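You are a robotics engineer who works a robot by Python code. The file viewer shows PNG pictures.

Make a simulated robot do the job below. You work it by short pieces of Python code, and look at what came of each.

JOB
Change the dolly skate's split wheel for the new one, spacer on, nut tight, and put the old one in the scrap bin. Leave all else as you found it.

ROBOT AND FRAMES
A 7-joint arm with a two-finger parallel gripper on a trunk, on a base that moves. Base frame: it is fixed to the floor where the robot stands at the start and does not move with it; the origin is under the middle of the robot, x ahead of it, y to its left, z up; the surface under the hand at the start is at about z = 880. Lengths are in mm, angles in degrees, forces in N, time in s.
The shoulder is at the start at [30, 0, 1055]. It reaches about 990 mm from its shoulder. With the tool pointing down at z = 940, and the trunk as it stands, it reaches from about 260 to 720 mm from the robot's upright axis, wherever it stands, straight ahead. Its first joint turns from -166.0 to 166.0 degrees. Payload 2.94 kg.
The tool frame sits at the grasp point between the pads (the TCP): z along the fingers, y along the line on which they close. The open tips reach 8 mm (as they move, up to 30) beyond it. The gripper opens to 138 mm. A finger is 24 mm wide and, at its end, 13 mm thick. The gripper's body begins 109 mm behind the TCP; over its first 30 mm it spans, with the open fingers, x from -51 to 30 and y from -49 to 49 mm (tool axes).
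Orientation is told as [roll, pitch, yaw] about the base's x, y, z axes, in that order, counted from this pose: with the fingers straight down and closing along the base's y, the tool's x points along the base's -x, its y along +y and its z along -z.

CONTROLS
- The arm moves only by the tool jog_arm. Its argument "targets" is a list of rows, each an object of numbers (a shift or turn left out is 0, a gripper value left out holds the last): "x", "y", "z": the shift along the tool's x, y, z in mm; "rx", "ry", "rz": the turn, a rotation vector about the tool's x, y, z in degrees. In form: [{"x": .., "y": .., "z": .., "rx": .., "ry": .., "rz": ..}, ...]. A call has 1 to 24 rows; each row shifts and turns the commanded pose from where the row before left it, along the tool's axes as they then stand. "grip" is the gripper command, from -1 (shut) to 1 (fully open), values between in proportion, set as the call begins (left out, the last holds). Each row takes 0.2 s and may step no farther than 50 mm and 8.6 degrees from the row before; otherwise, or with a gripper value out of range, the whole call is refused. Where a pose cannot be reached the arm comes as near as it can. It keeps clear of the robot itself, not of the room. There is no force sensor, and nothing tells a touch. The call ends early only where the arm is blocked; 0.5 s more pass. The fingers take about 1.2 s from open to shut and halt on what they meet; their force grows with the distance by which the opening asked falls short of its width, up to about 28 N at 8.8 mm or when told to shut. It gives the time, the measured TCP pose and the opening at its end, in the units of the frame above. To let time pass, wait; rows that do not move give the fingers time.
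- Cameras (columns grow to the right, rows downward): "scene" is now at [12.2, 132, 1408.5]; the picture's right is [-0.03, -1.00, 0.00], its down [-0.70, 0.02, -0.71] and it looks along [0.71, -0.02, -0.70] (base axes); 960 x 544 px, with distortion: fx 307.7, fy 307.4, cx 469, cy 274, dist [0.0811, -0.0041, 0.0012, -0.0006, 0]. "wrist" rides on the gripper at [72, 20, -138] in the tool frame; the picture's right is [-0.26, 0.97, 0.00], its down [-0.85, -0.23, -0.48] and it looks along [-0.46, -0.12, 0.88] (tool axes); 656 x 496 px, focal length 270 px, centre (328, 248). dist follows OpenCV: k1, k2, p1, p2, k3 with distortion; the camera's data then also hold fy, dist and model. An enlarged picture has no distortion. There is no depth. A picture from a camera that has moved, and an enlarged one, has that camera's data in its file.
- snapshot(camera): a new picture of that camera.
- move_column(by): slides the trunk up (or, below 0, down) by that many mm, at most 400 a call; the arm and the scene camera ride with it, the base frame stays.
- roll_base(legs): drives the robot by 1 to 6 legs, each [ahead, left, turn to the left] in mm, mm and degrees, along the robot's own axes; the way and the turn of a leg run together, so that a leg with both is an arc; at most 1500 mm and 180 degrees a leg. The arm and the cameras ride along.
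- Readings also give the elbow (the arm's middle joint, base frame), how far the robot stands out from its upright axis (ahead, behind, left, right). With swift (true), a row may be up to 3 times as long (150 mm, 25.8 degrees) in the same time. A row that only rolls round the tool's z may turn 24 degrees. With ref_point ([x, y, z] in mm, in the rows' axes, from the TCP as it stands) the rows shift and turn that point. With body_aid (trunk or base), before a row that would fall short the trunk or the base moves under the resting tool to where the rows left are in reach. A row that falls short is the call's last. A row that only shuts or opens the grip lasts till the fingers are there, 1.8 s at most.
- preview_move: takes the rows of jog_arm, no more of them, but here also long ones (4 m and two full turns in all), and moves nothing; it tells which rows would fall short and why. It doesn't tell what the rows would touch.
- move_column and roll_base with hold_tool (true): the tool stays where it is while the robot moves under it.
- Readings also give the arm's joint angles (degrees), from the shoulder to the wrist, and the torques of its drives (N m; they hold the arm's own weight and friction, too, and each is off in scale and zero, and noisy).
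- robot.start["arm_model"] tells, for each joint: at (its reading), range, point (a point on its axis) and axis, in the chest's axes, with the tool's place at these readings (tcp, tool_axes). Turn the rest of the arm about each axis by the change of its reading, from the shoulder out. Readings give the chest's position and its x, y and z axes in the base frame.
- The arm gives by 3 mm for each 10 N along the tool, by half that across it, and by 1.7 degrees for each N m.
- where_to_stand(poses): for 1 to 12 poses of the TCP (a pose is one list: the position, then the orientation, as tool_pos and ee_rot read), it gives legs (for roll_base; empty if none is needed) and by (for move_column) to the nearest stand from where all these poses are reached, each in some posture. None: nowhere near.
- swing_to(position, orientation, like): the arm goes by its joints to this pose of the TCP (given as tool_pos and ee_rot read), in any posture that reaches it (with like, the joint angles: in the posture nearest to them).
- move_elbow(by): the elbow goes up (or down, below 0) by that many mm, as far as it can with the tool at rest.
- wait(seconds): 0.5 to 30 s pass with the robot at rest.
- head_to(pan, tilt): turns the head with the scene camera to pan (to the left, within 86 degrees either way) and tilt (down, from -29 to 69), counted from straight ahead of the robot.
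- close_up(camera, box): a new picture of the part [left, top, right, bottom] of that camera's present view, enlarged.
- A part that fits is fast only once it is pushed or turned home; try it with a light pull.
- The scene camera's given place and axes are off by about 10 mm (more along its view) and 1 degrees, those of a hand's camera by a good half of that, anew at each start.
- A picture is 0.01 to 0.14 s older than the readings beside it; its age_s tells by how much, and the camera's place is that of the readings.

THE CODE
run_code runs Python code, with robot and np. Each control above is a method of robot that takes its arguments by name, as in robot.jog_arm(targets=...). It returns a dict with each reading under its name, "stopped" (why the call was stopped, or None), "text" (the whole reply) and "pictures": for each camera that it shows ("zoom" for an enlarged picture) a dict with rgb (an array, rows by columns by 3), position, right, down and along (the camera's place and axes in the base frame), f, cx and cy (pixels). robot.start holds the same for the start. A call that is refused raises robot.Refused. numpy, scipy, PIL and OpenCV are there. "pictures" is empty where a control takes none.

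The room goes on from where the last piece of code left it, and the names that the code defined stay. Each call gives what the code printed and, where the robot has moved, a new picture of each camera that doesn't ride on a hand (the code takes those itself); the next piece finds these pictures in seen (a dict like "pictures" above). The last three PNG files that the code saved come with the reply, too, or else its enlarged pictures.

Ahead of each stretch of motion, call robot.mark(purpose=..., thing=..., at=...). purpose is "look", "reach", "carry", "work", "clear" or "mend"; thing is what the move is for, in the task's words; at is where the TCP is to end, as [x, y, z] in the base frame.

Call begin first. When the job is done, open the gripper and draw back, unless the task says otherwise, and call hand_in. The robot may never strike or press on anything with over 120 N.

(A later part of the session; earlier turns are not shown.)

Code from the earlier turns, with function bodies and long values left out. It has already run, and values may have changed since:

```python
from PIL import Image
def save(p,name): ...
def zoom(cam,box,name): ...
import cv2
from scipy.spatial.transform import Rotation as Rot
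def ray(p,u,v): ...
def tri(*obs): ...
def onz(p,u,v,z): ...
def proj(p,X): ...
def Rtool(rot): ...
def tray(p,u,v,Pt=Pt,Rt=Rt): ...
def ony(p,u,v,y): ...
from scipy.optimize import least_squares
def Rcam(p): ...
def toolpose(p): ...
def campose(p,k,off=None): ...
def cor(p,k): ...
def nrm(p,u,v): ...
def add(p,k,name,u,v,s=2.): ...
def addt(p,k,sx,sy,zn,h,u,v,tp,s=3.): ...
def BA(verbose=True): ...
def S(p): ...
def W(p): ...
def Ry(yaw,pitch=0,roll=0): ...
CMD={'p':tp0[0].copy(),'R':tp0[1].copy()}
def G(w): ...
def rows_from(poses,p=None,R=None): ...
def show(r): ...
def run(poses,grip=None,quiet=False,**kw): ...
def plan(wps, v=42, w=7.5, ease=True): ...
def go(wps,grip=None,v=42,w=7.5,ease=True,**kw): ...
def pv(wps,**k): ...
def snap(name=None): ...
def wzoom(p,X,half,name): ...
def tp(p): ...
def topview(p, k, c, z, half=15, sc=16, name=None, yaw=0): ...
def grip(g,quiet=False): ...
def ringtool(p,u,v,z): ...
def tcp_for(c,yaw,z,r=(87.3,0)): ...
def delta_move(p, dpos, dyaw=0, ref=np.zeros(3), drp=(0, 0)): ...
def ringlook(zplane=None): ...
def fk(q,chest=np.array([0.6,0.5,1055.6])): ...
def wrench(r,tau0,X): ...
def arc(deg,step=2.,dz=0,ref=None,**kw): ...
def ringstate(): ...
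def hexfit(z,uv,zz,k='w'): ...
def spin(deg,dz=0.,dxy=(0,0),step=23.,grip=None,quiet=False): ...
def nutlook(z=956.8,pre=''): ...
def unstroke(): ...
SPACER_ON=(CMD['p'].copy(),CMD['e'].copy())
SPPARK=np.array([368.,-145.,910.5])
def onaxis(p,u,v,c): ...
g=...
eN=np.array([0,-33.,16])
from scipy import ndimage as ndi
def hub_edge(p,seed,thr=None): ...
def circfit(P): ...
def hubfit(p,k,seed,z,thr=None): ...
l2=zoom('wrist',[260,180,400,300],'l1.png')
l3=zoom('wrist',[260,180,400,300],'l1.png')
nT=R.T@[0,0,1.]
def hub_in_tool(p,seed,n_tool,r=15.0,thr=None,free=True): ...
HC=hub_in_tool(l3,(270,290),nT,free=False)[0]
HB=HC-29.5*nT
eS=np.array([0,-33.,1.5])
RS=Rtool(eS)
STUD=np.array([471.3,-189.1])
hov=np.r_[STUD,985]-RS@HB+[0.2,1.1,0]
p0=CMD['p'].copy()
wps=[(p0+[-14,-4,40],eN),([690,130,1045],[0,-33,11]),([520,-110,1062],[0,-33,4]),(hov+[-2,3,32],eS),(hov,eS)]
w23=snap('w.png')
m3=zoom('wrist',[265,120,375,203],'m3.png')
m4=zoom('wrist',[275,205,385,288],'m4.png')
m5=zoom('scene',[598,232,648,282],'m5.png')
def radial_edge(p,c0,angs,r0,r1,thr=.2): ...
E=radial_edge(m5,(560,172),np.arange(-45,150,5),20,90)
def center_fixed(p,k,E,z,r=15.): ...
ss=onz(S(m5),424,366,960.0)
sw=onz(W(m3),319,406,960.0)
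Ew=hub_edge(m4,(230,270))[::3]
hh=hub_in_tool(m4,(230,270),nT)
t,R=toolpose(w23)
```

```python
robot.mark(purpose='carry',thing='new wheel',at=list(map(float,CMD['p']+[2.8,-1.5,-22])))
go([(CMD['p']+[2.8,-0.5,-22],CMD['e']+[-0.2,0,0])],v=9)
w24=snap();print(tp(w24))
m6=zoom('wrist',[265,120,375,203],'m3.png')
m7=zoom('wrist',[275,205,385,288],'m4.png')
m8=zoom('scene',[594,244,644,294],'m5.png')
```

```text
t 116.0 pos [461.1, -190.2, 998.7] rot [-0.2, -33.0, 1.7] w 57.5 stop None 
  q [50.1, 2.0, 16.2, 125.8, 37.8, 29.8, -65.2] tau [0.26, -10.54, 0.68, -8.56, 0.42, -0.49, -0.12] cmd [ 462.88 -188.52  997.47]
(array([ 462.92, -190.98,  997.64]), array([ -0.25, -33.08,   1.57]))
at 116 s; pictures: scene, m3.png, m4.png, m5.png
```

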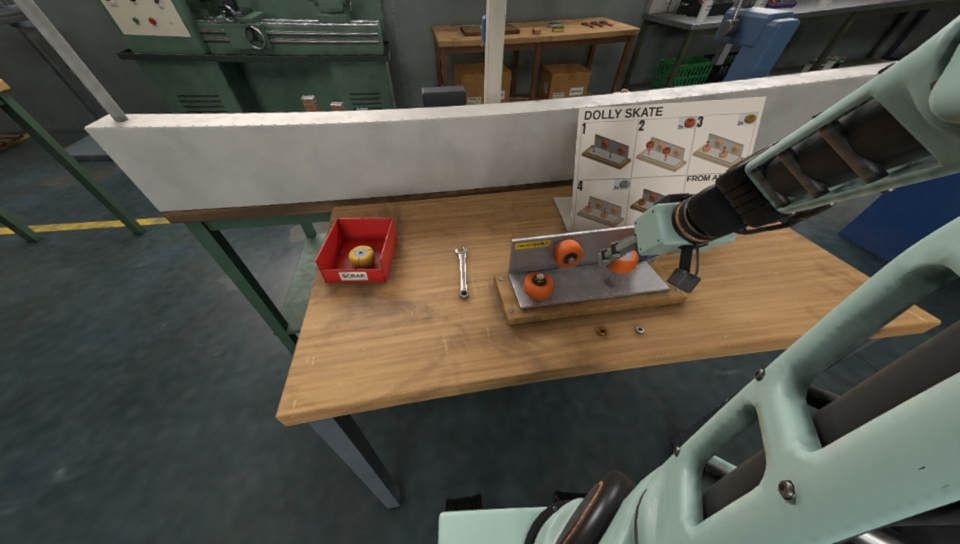

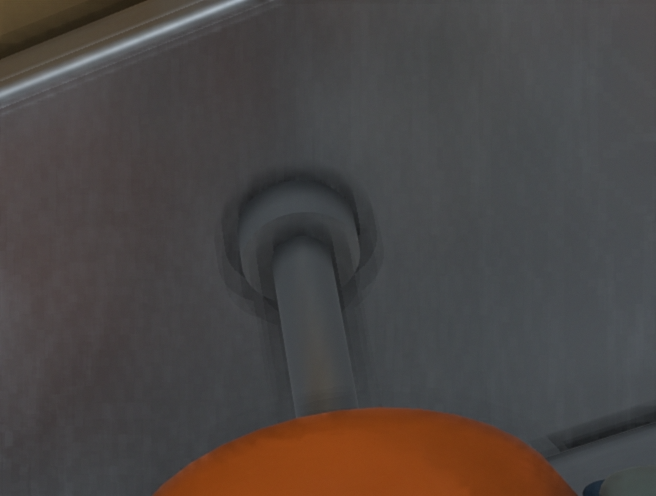

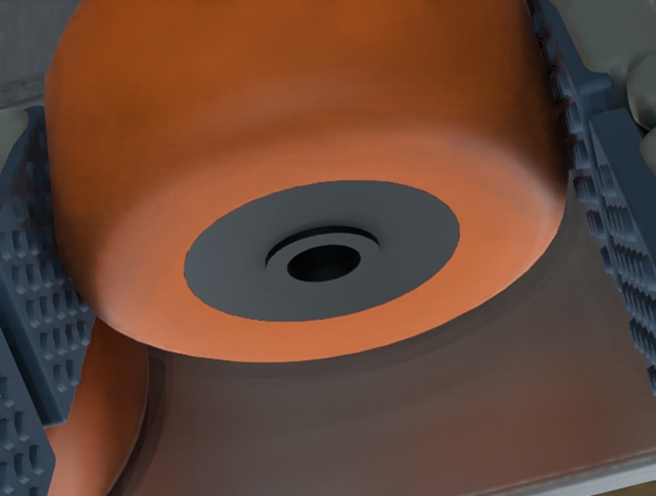

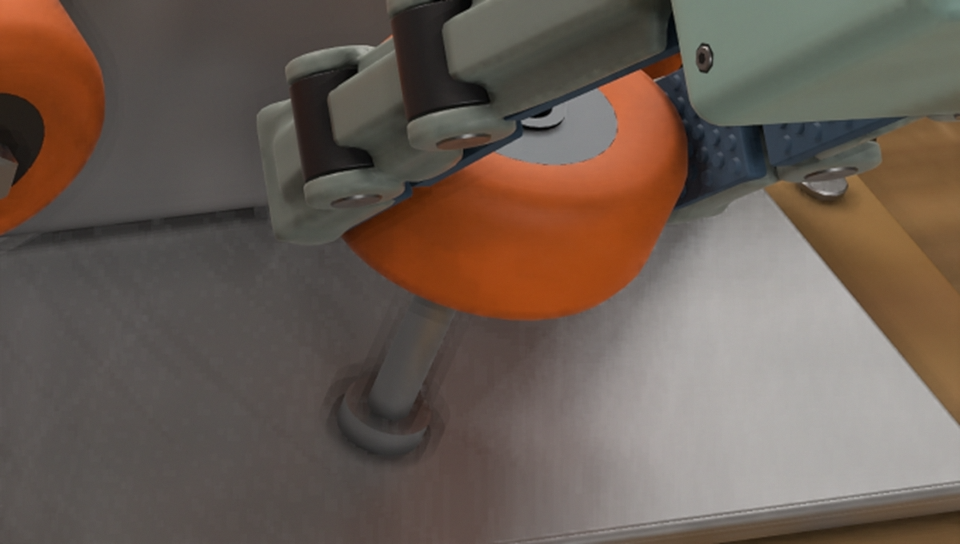

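```python
def shank(p,k,zs,c=STUD,half=7):
    # brightness profile across the shank at given heights -> picture for reading the edges
    q=cor(p,k);d=np.array(c)-q['position'][:2];d/=np.linalg.norm(d);l=np.array([-d[1],d[0]])
    g=np.arange(-half,half,.02);rows=[]
    for z in zs:
        X=np.c_[np.array(c)+g[:,None]*l,np.full_like(g,z)]-q['position'];zz=X@q['along']
        u=q['cx']+q['f']*(X@q['right'])/zz;v=q['cy']+q['f']*(X@q['down'])/zz
        rows.append(ndi.map_coordinates(p['rgb'].astype('f4').mean(-1),[v-.5,u-.5],order=1))
    return g,np.mean(rows,0),l
import matplotlib;matplotlib.use('Agg');import matplotlib.pyplot as plt
fig,ax=plt.subplots(2,1,figsize=(9,6))
g,pr,lw=shank(m6,'w',np.arange(932,943,.25));ax[0].plot(g,pr);ax[0].grid();ax[0].set_xticks(np.arange(-7,7.1,1))
g,pr,ls=shank(m8,'s',np.arange(928,938,.25));ax[1].plot(g,pr);ax[1].grid();ax[1].set_xticks(np.arange(-7,7.1,1))
plt.savefig('pr.png');plt.close()
E=radial_edge(m8,(555,130),np.arange(-45,150,5),15,90);Ew=hub_edge(m7,(230,270))[::3]
for z in(991.5,992.5,993.5):
    a=center_fixed(m8,'s',E,z)[0]-STUD;b=center_fixed(m7,'w',Ew,z)[0]-STUD;print(z,a,a@ls,b,b@lw)
print(ls,lw)
```

```text
Traceback (most recent call last):
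  File "code57", line 11, in <module>
    import matplotlib;matplotlib.use('Agg');import matplotlib.pyplot as plt
    ^^^^^^^^^^^^^^^^^
ModuleNotFoundError: No module named 'matplotlib'
at 116 s; pictures: none, as the robot has not moved
```

```python
def sideview(p,k,z0,z1,c=STUD,half=10,sc=20):
    q=cor(p,k);d=np.array(c)-q['position'][:2];d/=np.linalg.norm(d);l=np.array([-d[1],d[0]])
    g=half-(np.arange(2*half*sc)+.5)/sc;zs=z1-(np.arange(int((z1-z0)*sc/2))+.5)/(sc/2);Gg,Z=np.meshgrid(g,zs)
    X=np.stack([c[0]+Gg*l[0],c[1]+Gg*l[1],Z],-1)-q['position'];zz=X@q['along']
    u=q['cx']+q['f']*(X@q['right'])/zz;v=q['cy']+q['f']*(X@q['down'])/zz
    im=cv2.remap(p['rgb'],(u-.5).astype('f4'),(v-.5).astype('f4'),cv2.INTER_CUBIC)
    return np.clip((im.astype('f4')-30)*3,0,255).astype('u1'),l
A,lw=sideview(m6,'w',900,950);B,ls=sideview(m8,'s',900,950)
Image.fromarray(np.hstack([A,B])).save('pr.png')
E=radial_edge(m8,(555,130),np.arange(-45,150,5),15,90);Ew=hub_edge(m7,(230,270))[::3]
for z in(991.5,992.5,993.5):
    a=center_fixed(m8,'s',E,z)[0]-STUD;b=center_fixed(m7,'w',Ew,z)[0]-STUD;print(z,a,a@ls,b,b@lw)
print(ls,lw)
for im in (A,B):
    pr=im[90:170].astype(float).mean((0,2));d=np.abs(np.gradient(ndi.gaussian_filter1d(pr,2)))
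    i=90+np.argmax(d[90:160]);j=250+np.argmax(d[250:320]);print(i,j,10-(i+j+1)/40,(j-i)/20)
```

```text
991.5 [ 0.65 -1.46] -0.8044761074532293 [ 4.88 -2.1 ] -1.594556768038117
992.5 [-0.4  -0.66] -0.7651164337580448 [ 3.23 -1.92] -1.5866491267840304
993.5 [-1.44  0.14] -0.7256495129966737 [ 1.48 -1.74] -1.5810609676598883
[0.59 0.81] [0.1  0.99]
135 293 -0.7249999999999996 7.9
93 280 0.6500000000000004 9.35
at 116 s; pictures: pr.png
```

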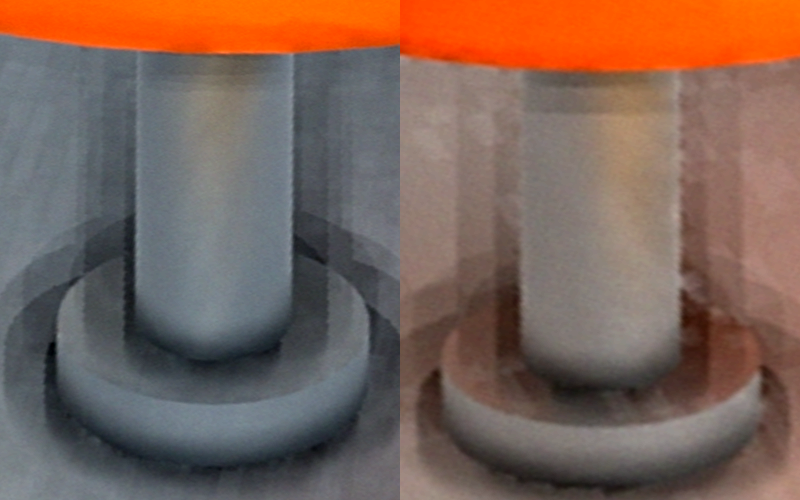

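```python
robot.mark(purpose='work',thing='new wheel onto the stud',at=list(map(float,CMD['p']+[0,-0.7,-49])))
p0=CMD['p'].copy()
run([(p0+[0,0.8,-1],CMD['R']),(p0+[0,0.8,-3],CMD['R']),(p0+[0,0.8,-5.5],CMD['R']),(p0+[0,0.8,-8],CMD['R']),(p0+[0,0.8,-11],CMD['R'])])
w25=snap();print(tp(w25))
m9=zoom('wrist',[275,205,385,288],'m4.png')
m10=zoom('scene',[594,244,644,294],'m5.png')
print(hub_in_tool(m7,(230,270),nT),hub_in_tool(m9,(230,270),nT))
```

```text
t 117.2 pos [461.9, -190.1, 985.6] rot [-0.2, -33.0, 1.7] w 57.5 stop None 
  q [50.0, 3.1, 16.3, 126.9, 39.6, 28.0, -67.3] tau [-0.3, -10.41, 1.08, -8.66, 0.25, -0.35, -0.06] cmd [ 462.88 -187.72  986.47]
(array([ 462.34, -189.28,  985.38]), array([ -0.17, -33.02,   1.53]))
(array([-5.33,  0.09,  7.55]), array([-0.55, -0.  , -0.84]), array([-0.26,  0.38]), np.float64(0.042898314152707506)) (array([-5.35,  0.11,  7.55]), array([-0.55, -0.  , -0.84]), array([-0.22,  0.48]), np.float64(0.039580383961105525))
at 117 s; pictures: scene, m4.png, m5.png
```

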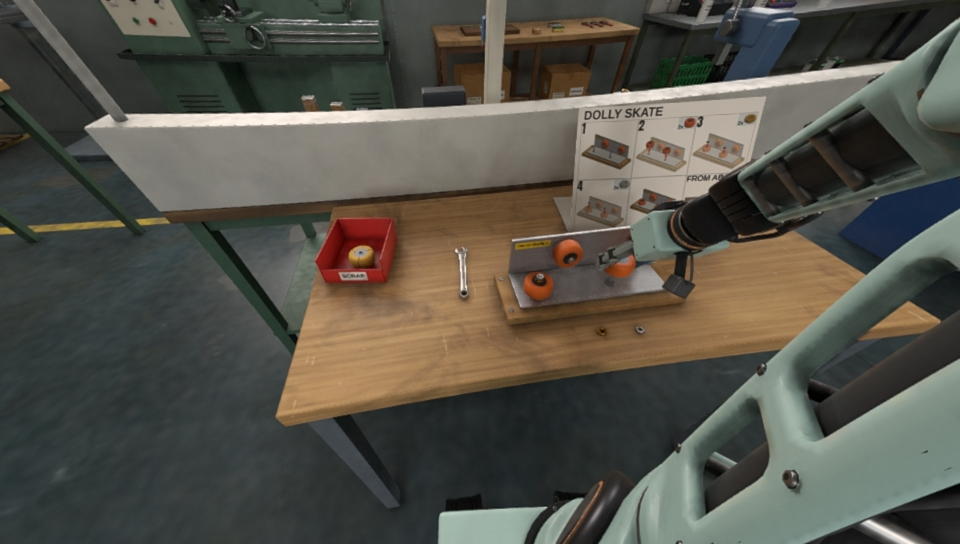

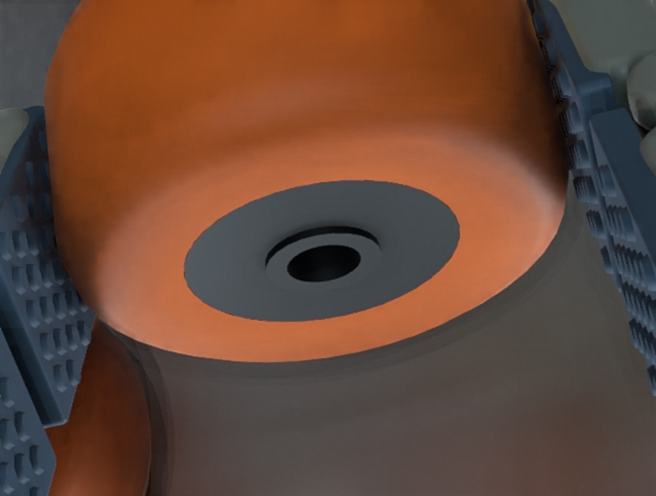

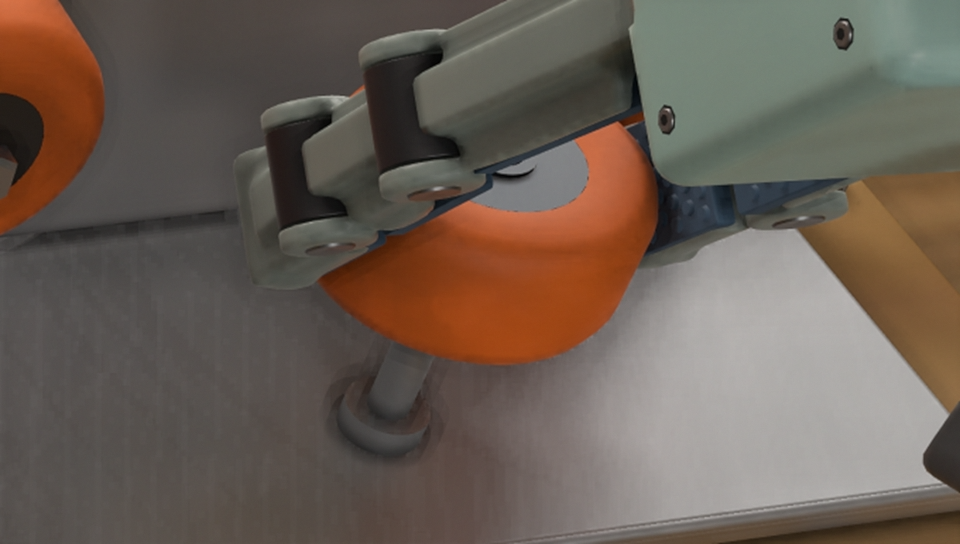

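```python
go([(CMD['p']+[0,0,-38],CMD['e'])],v=8)
w26=snap();print(tp(w26))
m11=zoom('wrist',[275,205,385,288],'m4.png')
m12=zoom('scene',[590,245,640,295],'m5.png')
print(hub_in_tool(m11,(230,270),nT))
```

```text
t 118.9 pos [462.2, -188.7, 948.5] rot [-0.2, -33.0, 1.7] w 57.5 stop None 
  q [50.7, 7.2, 17.5, 129.6, 46.9, 22.2, -76.2] tau [-0.3, -10.42, 1.68, -7.62, 0.28, 0.16, -0.14] cmd [ 462.88 -187.72  948.47]
(array([ 462.24, -190.48,  948.18]), array([ -0.26, -33.01,   1.62]))
(array([ 18.58,   7.43, -50.  ]), array([-0.37,  0.04, -0.93]), array([  2.25, -11.46]), np.float64(9.202540069547972))
at 119 s; pictures: scene, m4.png, m5.png
```

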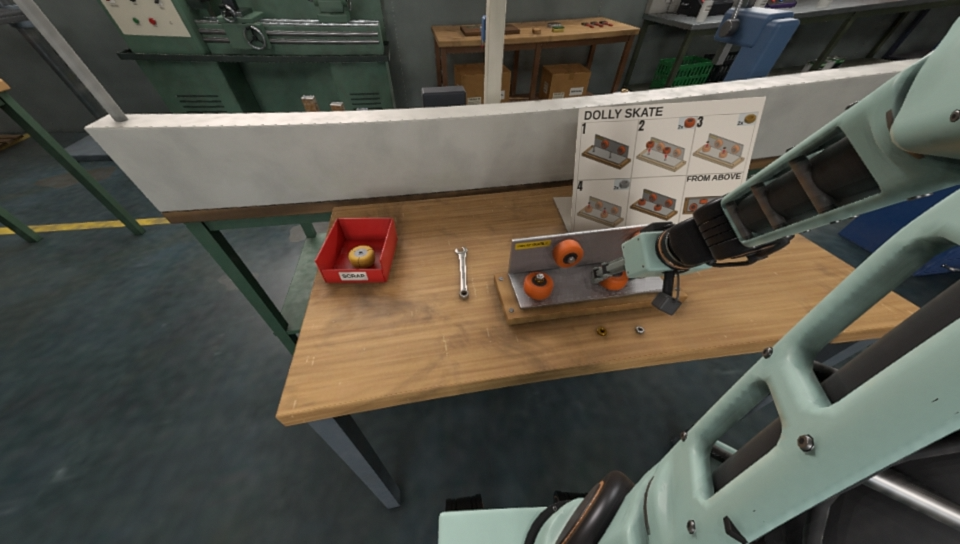

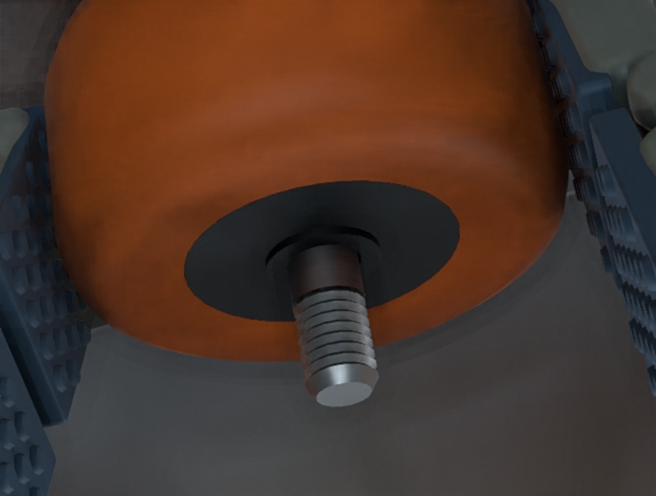

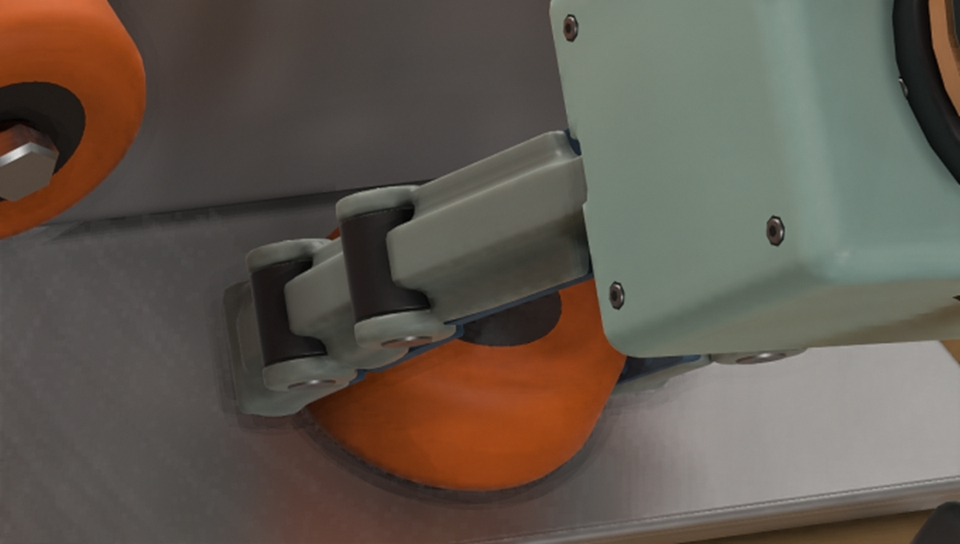

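```python
go([(CMD['p']+[0,0,-1.5],CMD['e'])],ease=False)
robot.mark(purpose='clear',thing='new wheel',at=[445,-187,980])
grip(G(74),quiet=True)
p0=CMD['p'].copy()
go([(p0+[-17,0.5,33],[0,-31,2])],v=22,ease=False,quiet=True)
robot.mark(purpose='reach',thing='spacer',at=[368,-146,925])
go([([405,-168,985],[0,-17,4]),([372,-147,955],[0,-3,6.5]),(SPPARK+[0,0,16],[0,0,6.8])],v=28,w=6,grip=G(32))
w27=snap('w.png');print(tp(w27))
o1=zoom('wrist',[270,165,380,248],'m4.png')
o2=zoom('scene',[590,245,640,295],'m5.png')
```

```text
t 119.4 pos [462.2, -188.7, 948.5] rot [-0.5, -33.2, 1.5] w 57.5 stop None 
  q [50.7, 7.3, 17.6, 129.8, 47.4, 22.0, -76.6] tau [-0.63, -7.9, 2.4, -5.44, 0.14, 0.36, -0.1] cmd [ 462.88 -187.72  946.97]
t 123.1 pos [367.8, -145.5, 927.8] rot [-0.1, 0.3, 6.8] w 32.0 stop None 
  q [44.4, 8.7, 22.6, 123.6, -4.6, 48.6, -25.7] tau [-0.39, -10.71, 0.89, -6.89, -0.07, 0.06, -0.12] cmd [ 368.  -145.   926.5]
(array([ 366.44, -147.43,  927.75]), array([-0.04,  0.05,  6.73]))
at 123 s; pictures: scene, w.png, m4.png, m5.png
```

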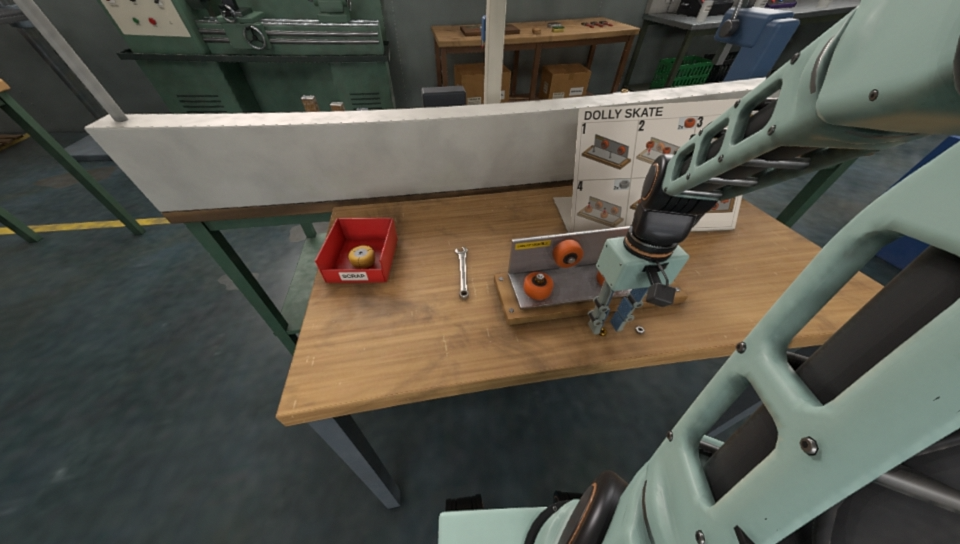

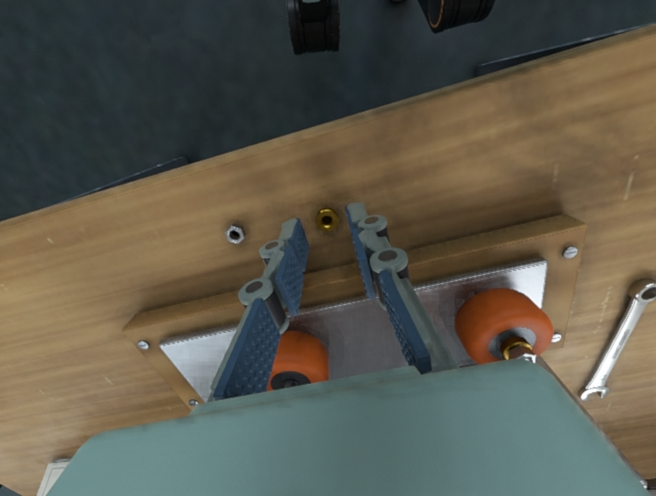

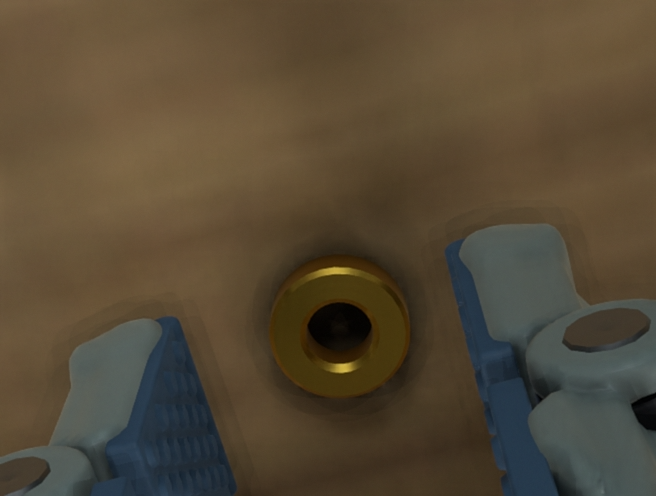

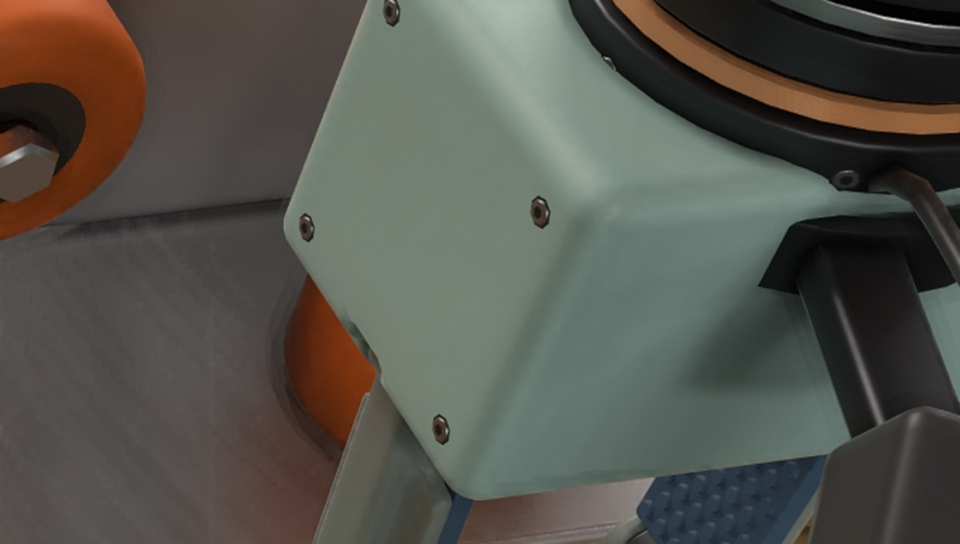

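```python
robot.mark(purpose='reach',thing='spacer',at=[368,-146,910.7])
go([(SPPARK+[0,0,-0.3],[0,0,6.8])],v=8,quiet=True)
grip(-1)
wq=snap();o3=zoom('wrist',[270,180,380,263],'m4.png')
p1=SPACER_ON[0]
robot.mark(purpose='carry',thing='spacer',at=[471,-189,998])
go([(SPPARK+[1,0,35],[0,0,6.8]),([405,-160,1000],[0,0,6.8]),(p1+[-8,2,32],[0,0,6.8]),(p1+[0,0,24],[0,0,6.8])],v=28)
n12=nutlook(960)
```

```text
t 125.0 pos [368.0, -147.6, 911.8] rot [-0.1, 0.2, 6.7] w 17.7 stop None 
  q [43.9, 10.4, 22.1, 124.5, -5.6, 46.0, -25.0] tau [-0.27, -10.28, 1.45, -6.26, -0.1, 0.2, -0.07] cmd [ 368.  -145.   910.2]
t 127.1 pos [470.9, -189.8, 997.5] rot [-0.1, 0.2, 6.7] w 17.7 stop None 
  q [39.9, 19.9, 21.0, 95.7, -7.8, 65.9, -23.6] tau [0.3, -15.08, 2.22, -8.03, -0.04, 0.02, -0.13] cmd [ 472.  -187.9  998. ]
(array([ 471.56, -190.01,  997.71]), array([-0.02,  0.16,  6.66]))
at 127 s; pictures: scene, h1.png, h2.png, t1.png
```

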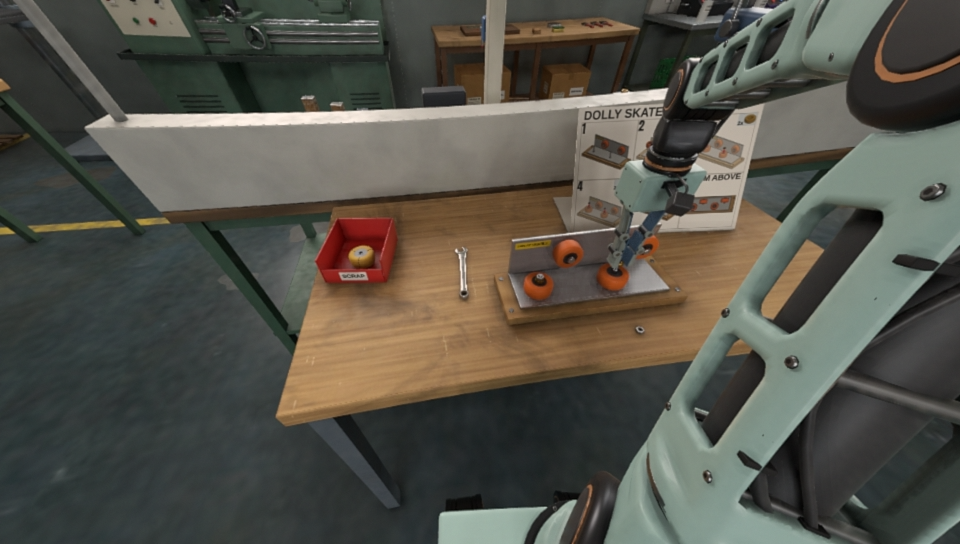

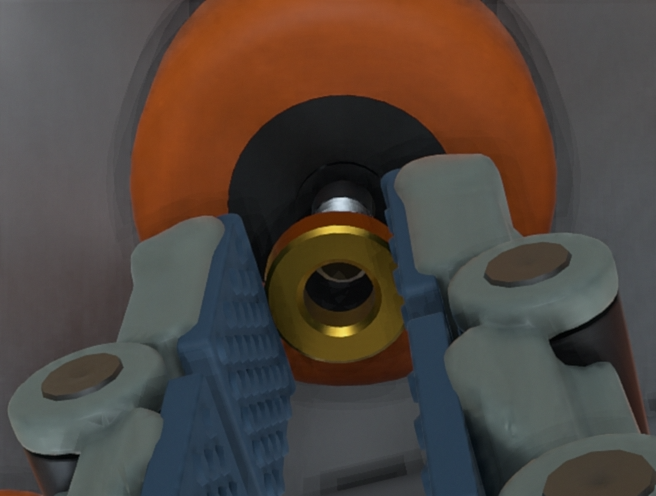

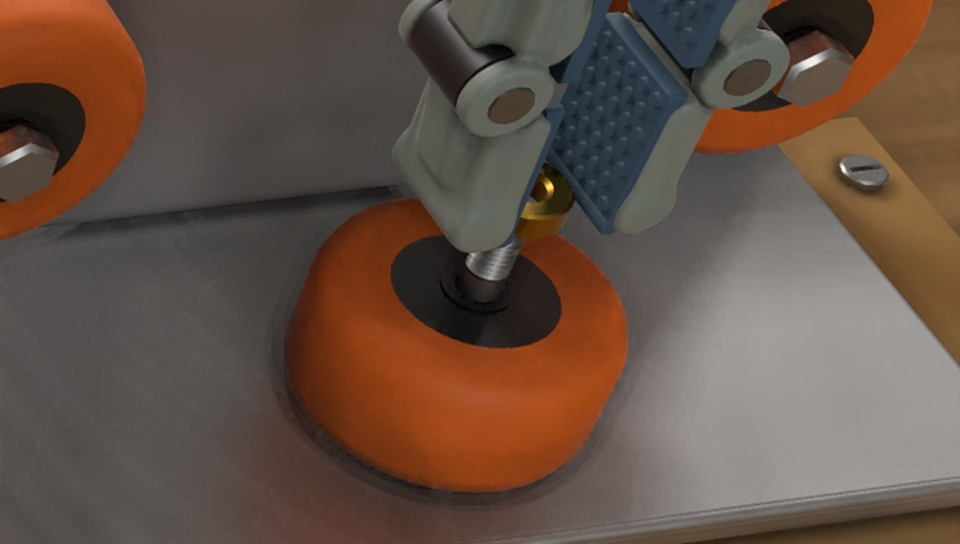

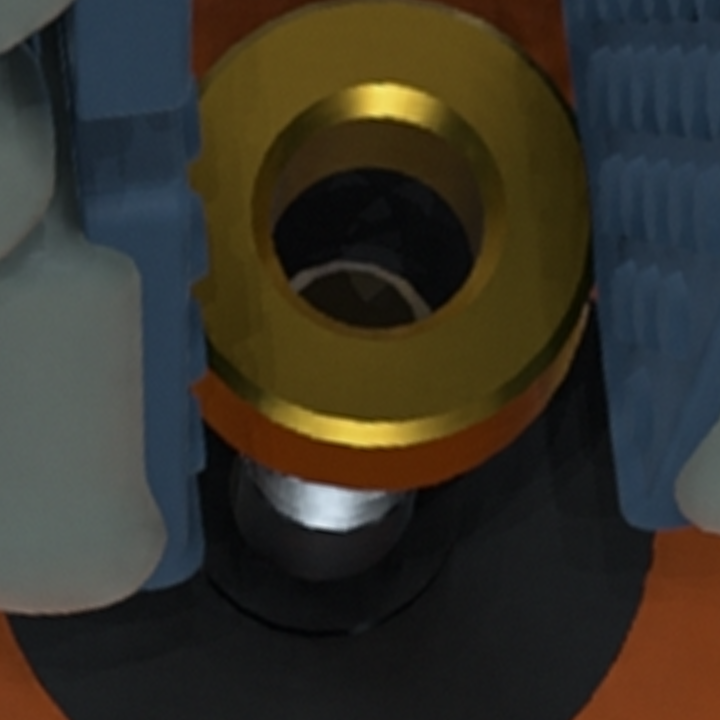

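```python
robot.mark(purpose='work',thing='spacer onto the stud',at=[471.3,-189.5,975.5])
go([(CMD['p']+[-0.2,0,-11],CMD['e'])],v=4)
n13=nutlook(960)
```

```text
t 128.3 pos [470.6, -189.3, 986.9] rot [-0.1, 0.3, 6.8] w 17.7 stop None 
  q [41.8, 20.8, 23.6, 96.7, -9.3, 64.6, -22.4] tau [-0.36, -14.62, 2.83, -9.02, 0.21, -0.51, -0.13] cmd [ 471.8 -187.9  987. ]
(array([ 470.08, -190.12,  986.52]), array([-0.03,  0.24,  6.69]))
at 128 s; pictures: scene, h1.png, h2.png, t1.png
```

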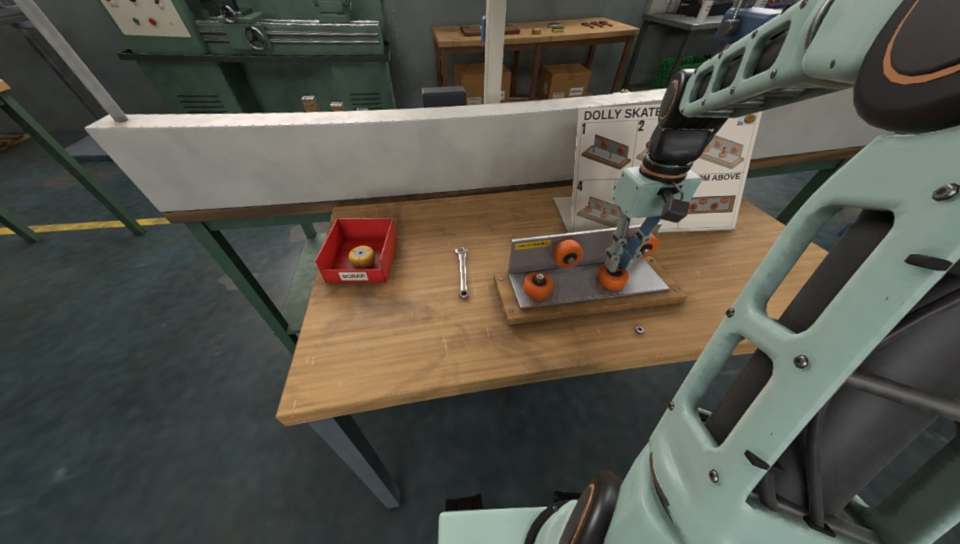

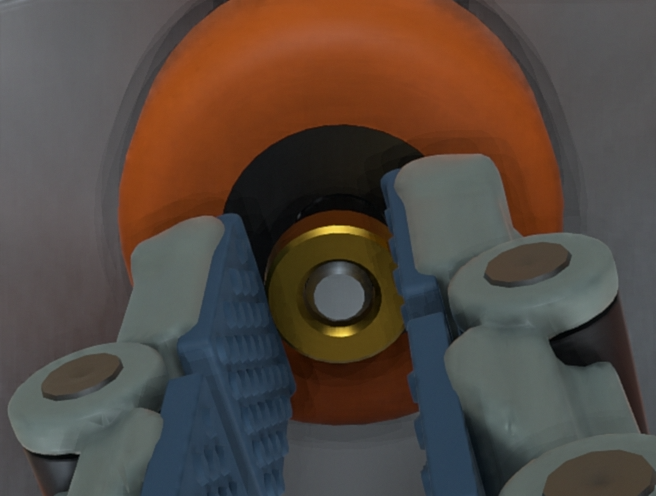

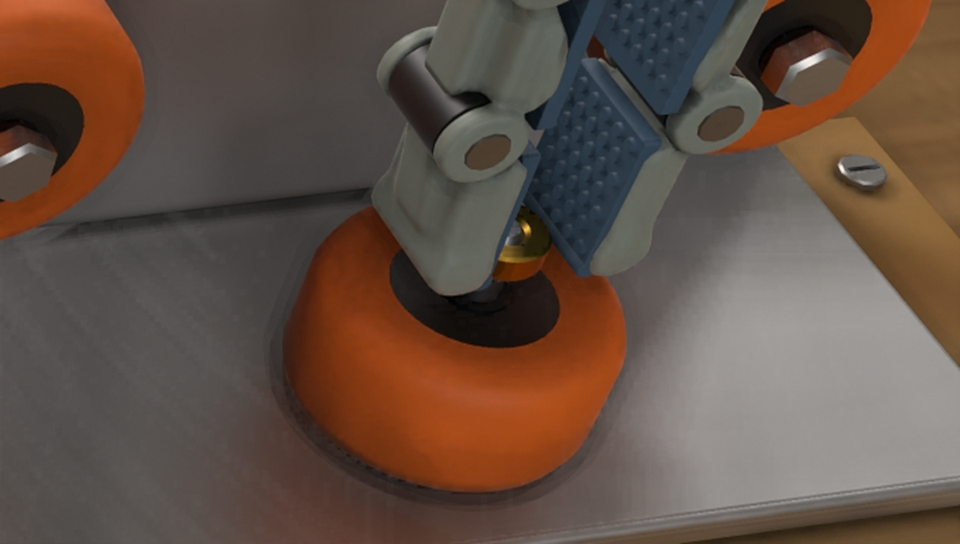

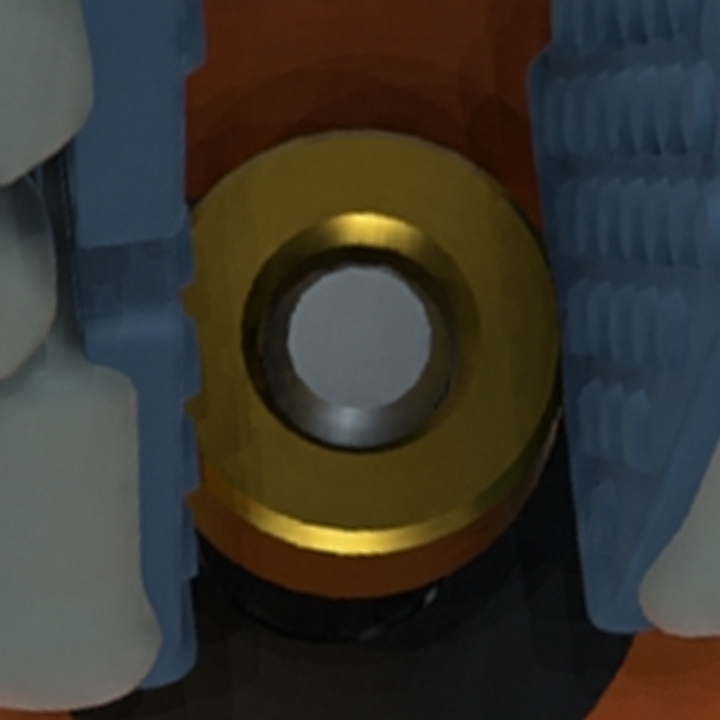

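```python
go([(CMD['p']+[-0.4,0,-12],CMD['e'])],v=5)
robot.mark(purpose='clear',thing='spacer',at=[471,-189,1000])
grip(G(28),quiet=True)
n14=nutlook(949.6,'a')
p0=CMD['p'].copy()
robot.mark(purpose='reach',thing='nut',at=[370,-217,924])
go([(p0+[0,0,24],[0,0,10]),([405,-206,995],[0,0,36]),([371,-215,950],[0,0,58]),([370,-215,924],[0,0,61.7])],v=28,w=8)
w28=snap();print(tp(w28))
o4=zoom('wrist',[270,170,380,253],'m4.png')
topview(o4,'w',toolpose(w28)[0],886,15,24,'m5.png');
```

```text
t 129.3 pos [471.2, -189.5, 978.1] rot [-0.1, 0.2, 6.8] w 17.7 stop None 
  q [41.8, 21.3, 23.3, 97.7, -9.4, 63.0, -22.3] tau [-0.24, -11.44, 1.57, -5.97, -0.19, -0.44, -0.07] cmd [ 471.4 -187.9  975. ]
(array([ 470.83, -192.03,  975.73]), array([-0.11,  0.01,  6.63]))
t 132.4 pos [370.3, -215.4, 923.5] rot [-0.1, 0.1, 61.6] w 27.5 stop None 
  q [56.3, 14.5, 27.0, 117.5, -8.7, 49.7, -86.1] tau [0.5, -11.05, 1.8, -7.66, -0.09, 0.19, -0.12] cmd [ 370. -215.  924.]
(array([ 371.  , -215.95,  923.82]), array([-0.11,  0.1 , 61.55]))
at 132 s; pictures: scene, at1.png, m4.png, m5.png
```

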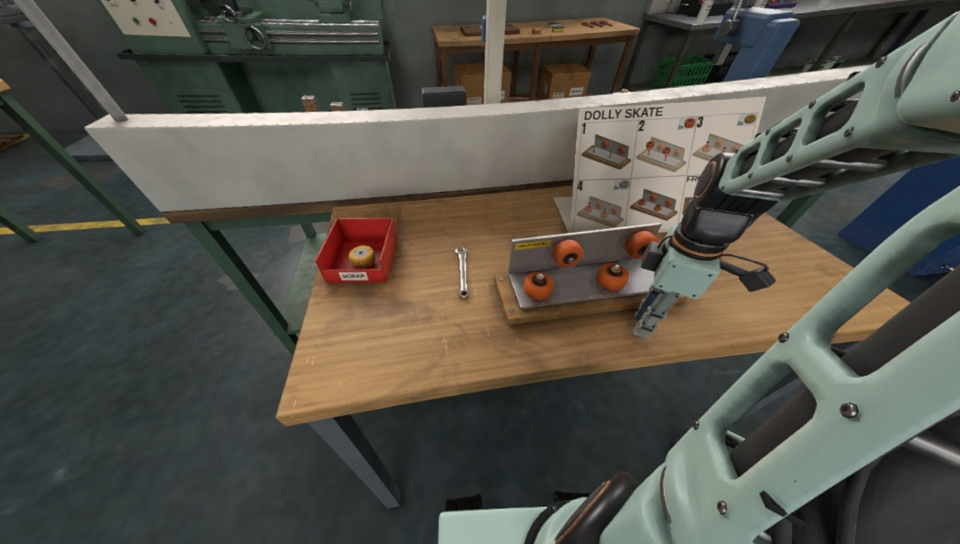

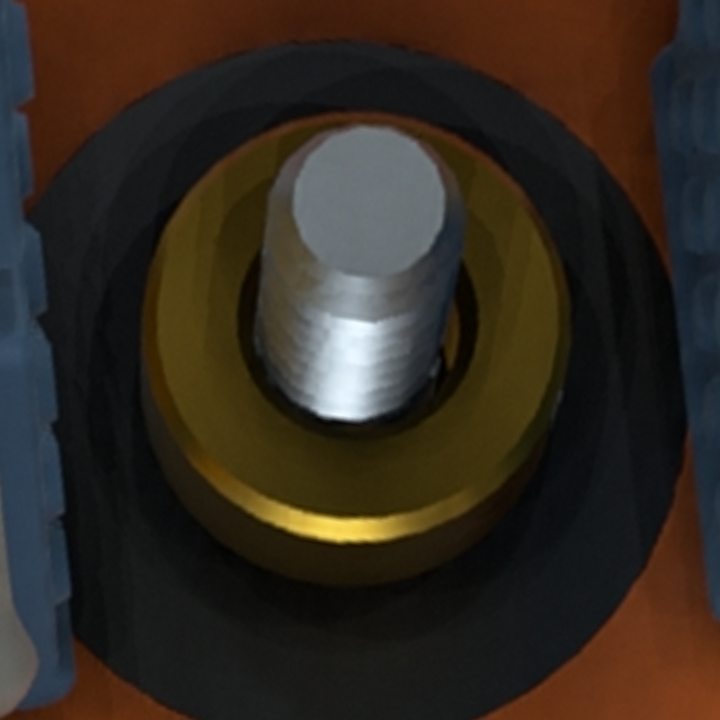

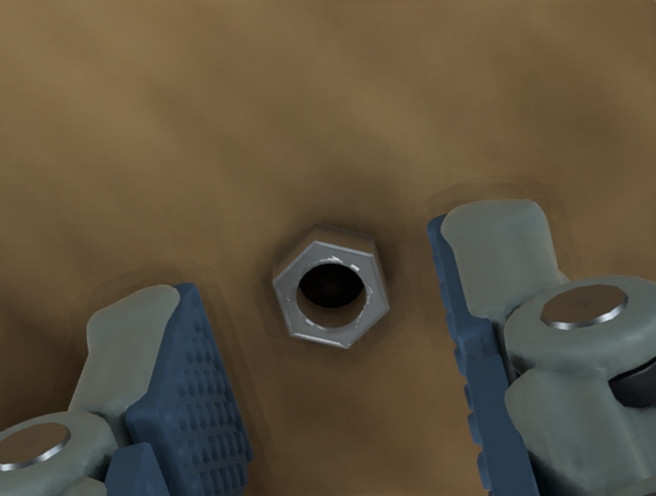

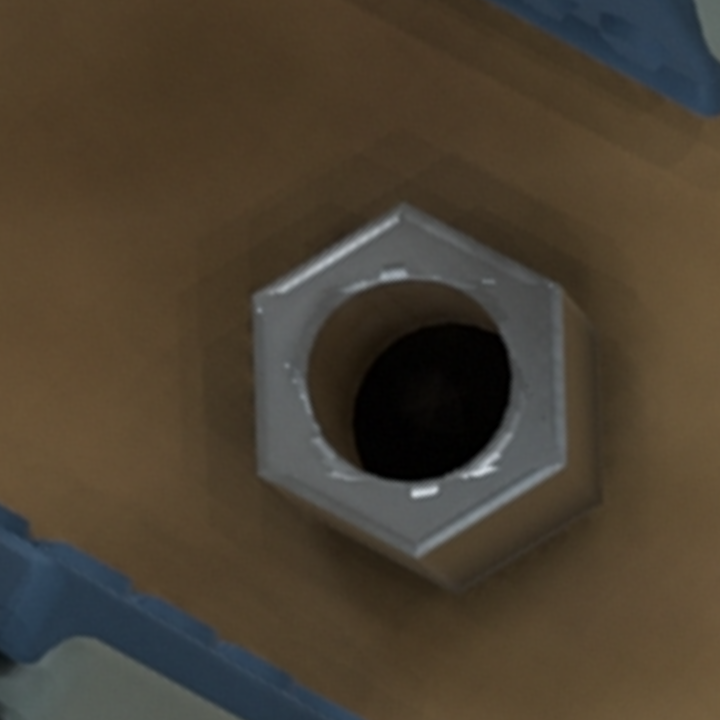

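```python
robot.mark(purpose='reach',thing='nut',at=[370,-218,910.5])
go([([369.6,-216.5,910.3],[0,0,61.9])],v=7)
w29=snap();print(tp(w29))
o5=zoom('wrist',[270,180,380,263],'m4.png')
t,R=toolpose(w29);topview(o5,'w',t,886,15,24,'m5.png',yaw=61.7);
```

```text
t 133.5 pos [370.2, -218.4, 910.4] rot [0.0, -0.1, 61.4] w 27.5 stop None 
  q [56.1, 16.0, 26.4, 118.2, -9.5, 47.8, -85.7] tau [-0.36, -12.52, 1.9, -6.74, -0.19, 0.01, -0.05] cmd [ 369.6 -216.5  910.3]
(array([ 368.71, -219.89,  909.36]), array([ 0.04, -0.06, 61.4 ]))
at 134 s; pictures: scene, m4.png, m5.png
```

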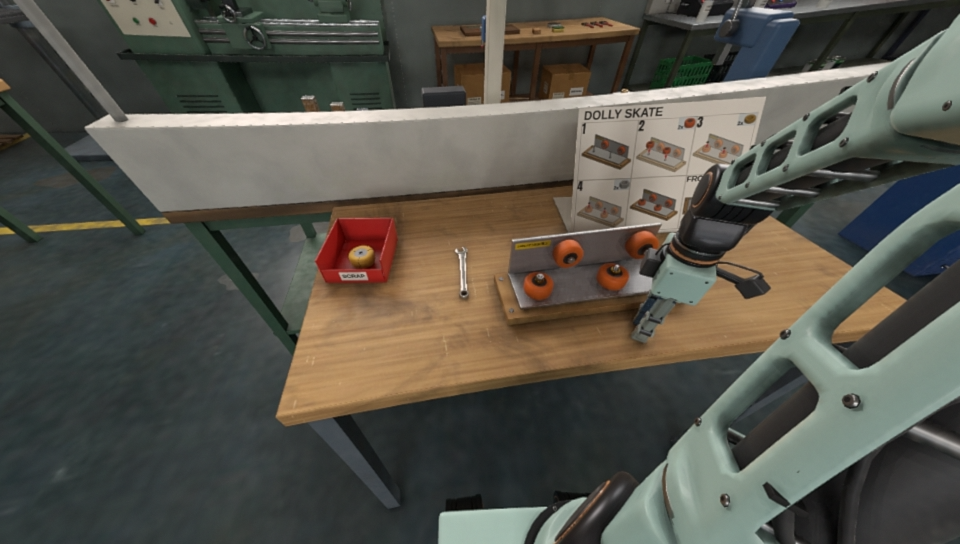

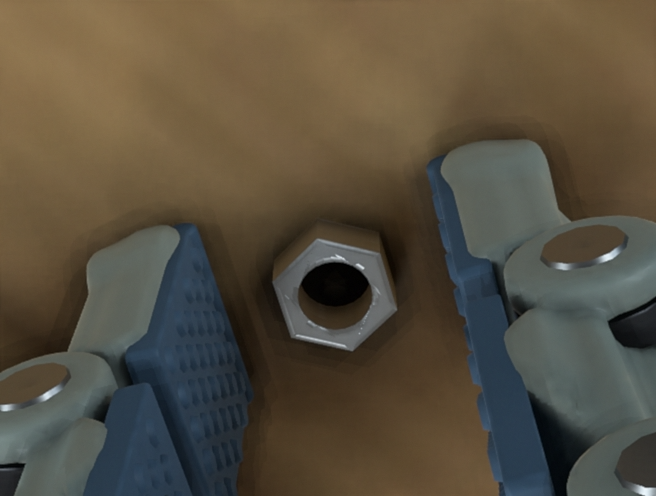

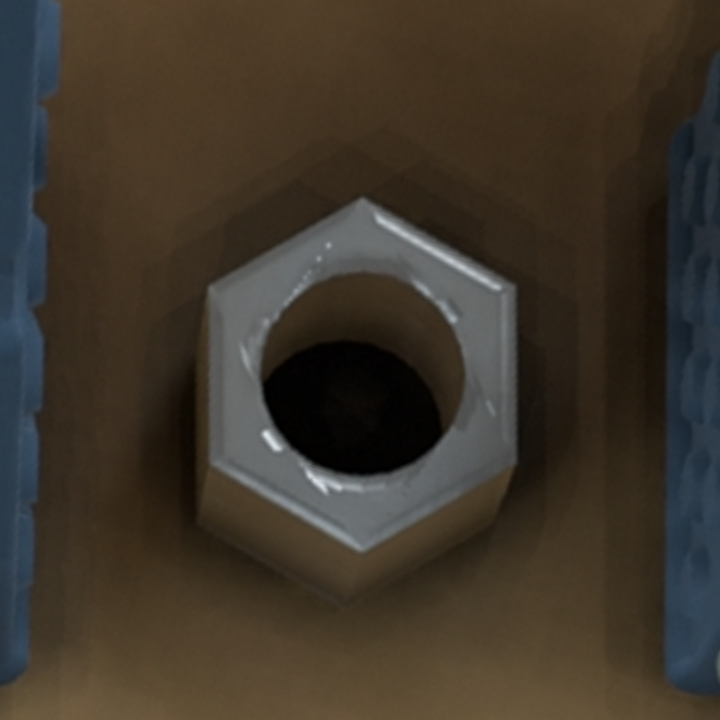

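```python
grip(-1)
o6=zoom('wrist',[270,180,380,263],'m4.png')
p0=CMD['p'].copy()
robot.mark(purpose='carry',thing='nut',at=[471.2,-189.2,995])
go([(p0+[1,0,35],[0,0,70]),([405,-206,1000],[0,0,100]),([464,-189,1005],[0,0,127]),([471.5,-187.6,995],[0,0,133])],v=28,w=8)
n15=nutlook(960)
```

```text
t 134.3 pos [369.7, -217.5, 910.7] rot [0.0, 0.0, 61.4] w 13.3 stop None 
  q [56.1, 15.9, 26.4, 118.2, -9.4, 47.8, -85.7] tau [-0.13, -11.68, 1.94, -6.51, -0.13, 0.14, -0.1] cmd [ 369.6 -216.5  910.3]
t 137.0 pos [471.9, -190.4, 995.7] rot [-0.1, 0.0, 133.0] w 13.3 stop None 
  q [55.0, 23.2, 40.9, 96.1, -16.2, 66.7, -142.9] tau [0.18, -14.08, 3.77, -7.79, -0.04, 0.01, -0.05] cmd [ 471.5 -187.6  995. ]
(array([ 472.83, -190.36,  996.17]), array([ -0.17,   0.07, 132.83]))
at 137 s; pictures: scene, h1.png, h2.png, t1.png
```

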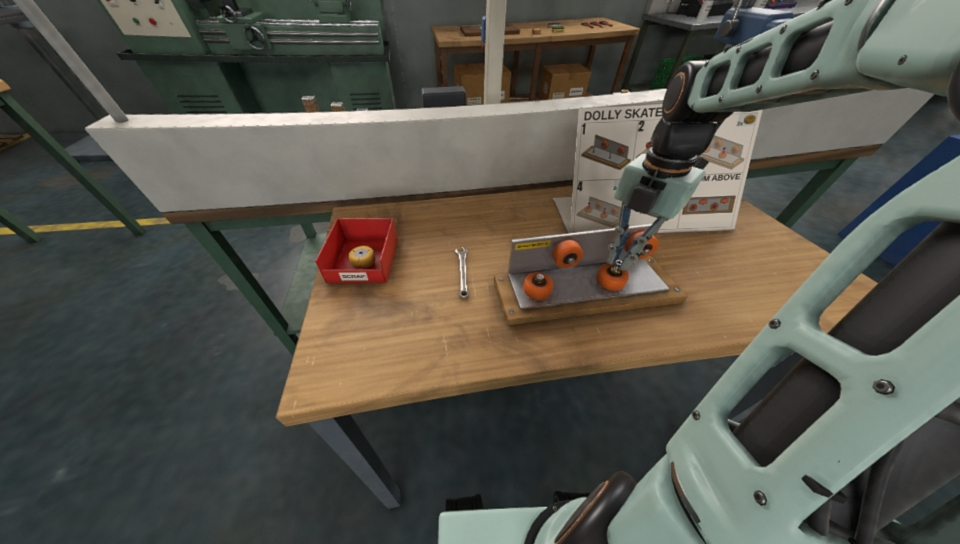

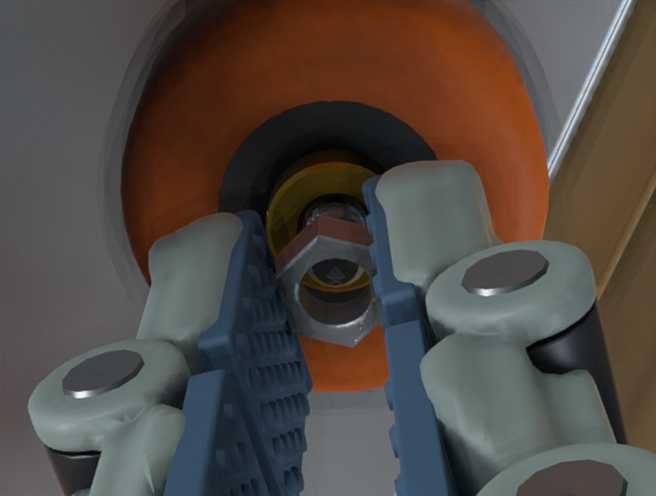

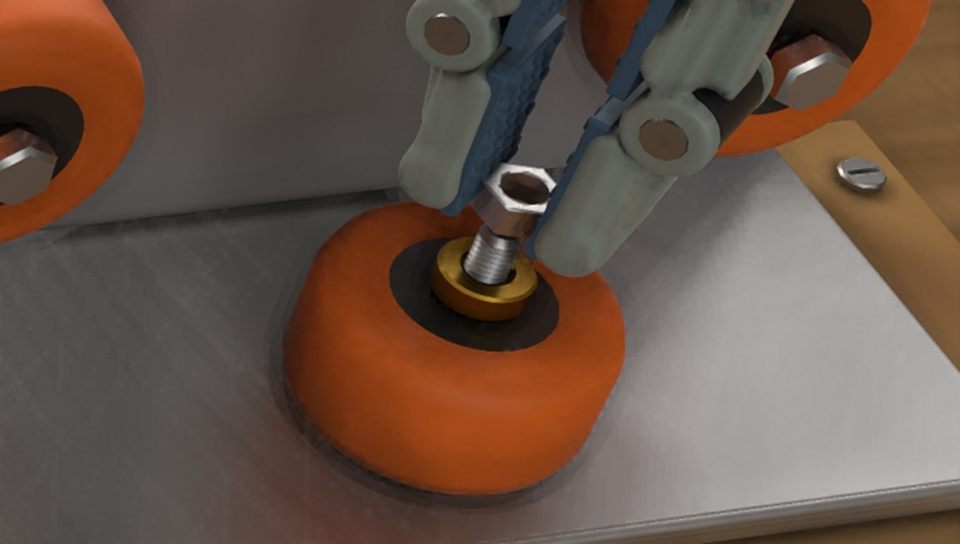

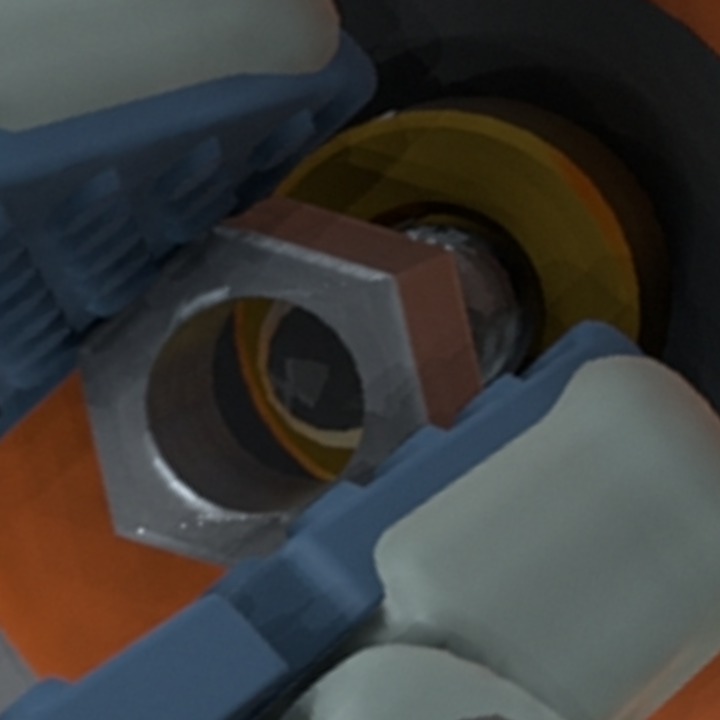

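```python
robot.mark(purpose='work',thing='nut (screw on)',at=[471.3,-189.2,987])
p0=CMD['p'].copy()
run([(p0+[-0.5,0.9,-2],CMD['R']),(p0+[-0.5,0.9,-4.5],CMD['R']),(p0+[-0.5,0.9,-7],CMD['R'])])
n16=nutlook(960)
```

```text
t 138.0 pos [471.0, -189.3, 989.7] rot [-0.2, 0.1, 132.9] w 13.3 stop None 
  q [54.9, 23.4, 40.7, 97.1, -16.4, 65.5, -142.5] tau [0.62, -12.86, 2.91, -6.02, -0.05, 0.84, -0.15] cmd [ 471.  -186.7  988. ]
(array([ 472.92, -187.84,  989.73]), array([ -0.22,   0.2 , 132.75]))
at 138 s; pictures: scene, h1.png, h2.png, t1.png
```

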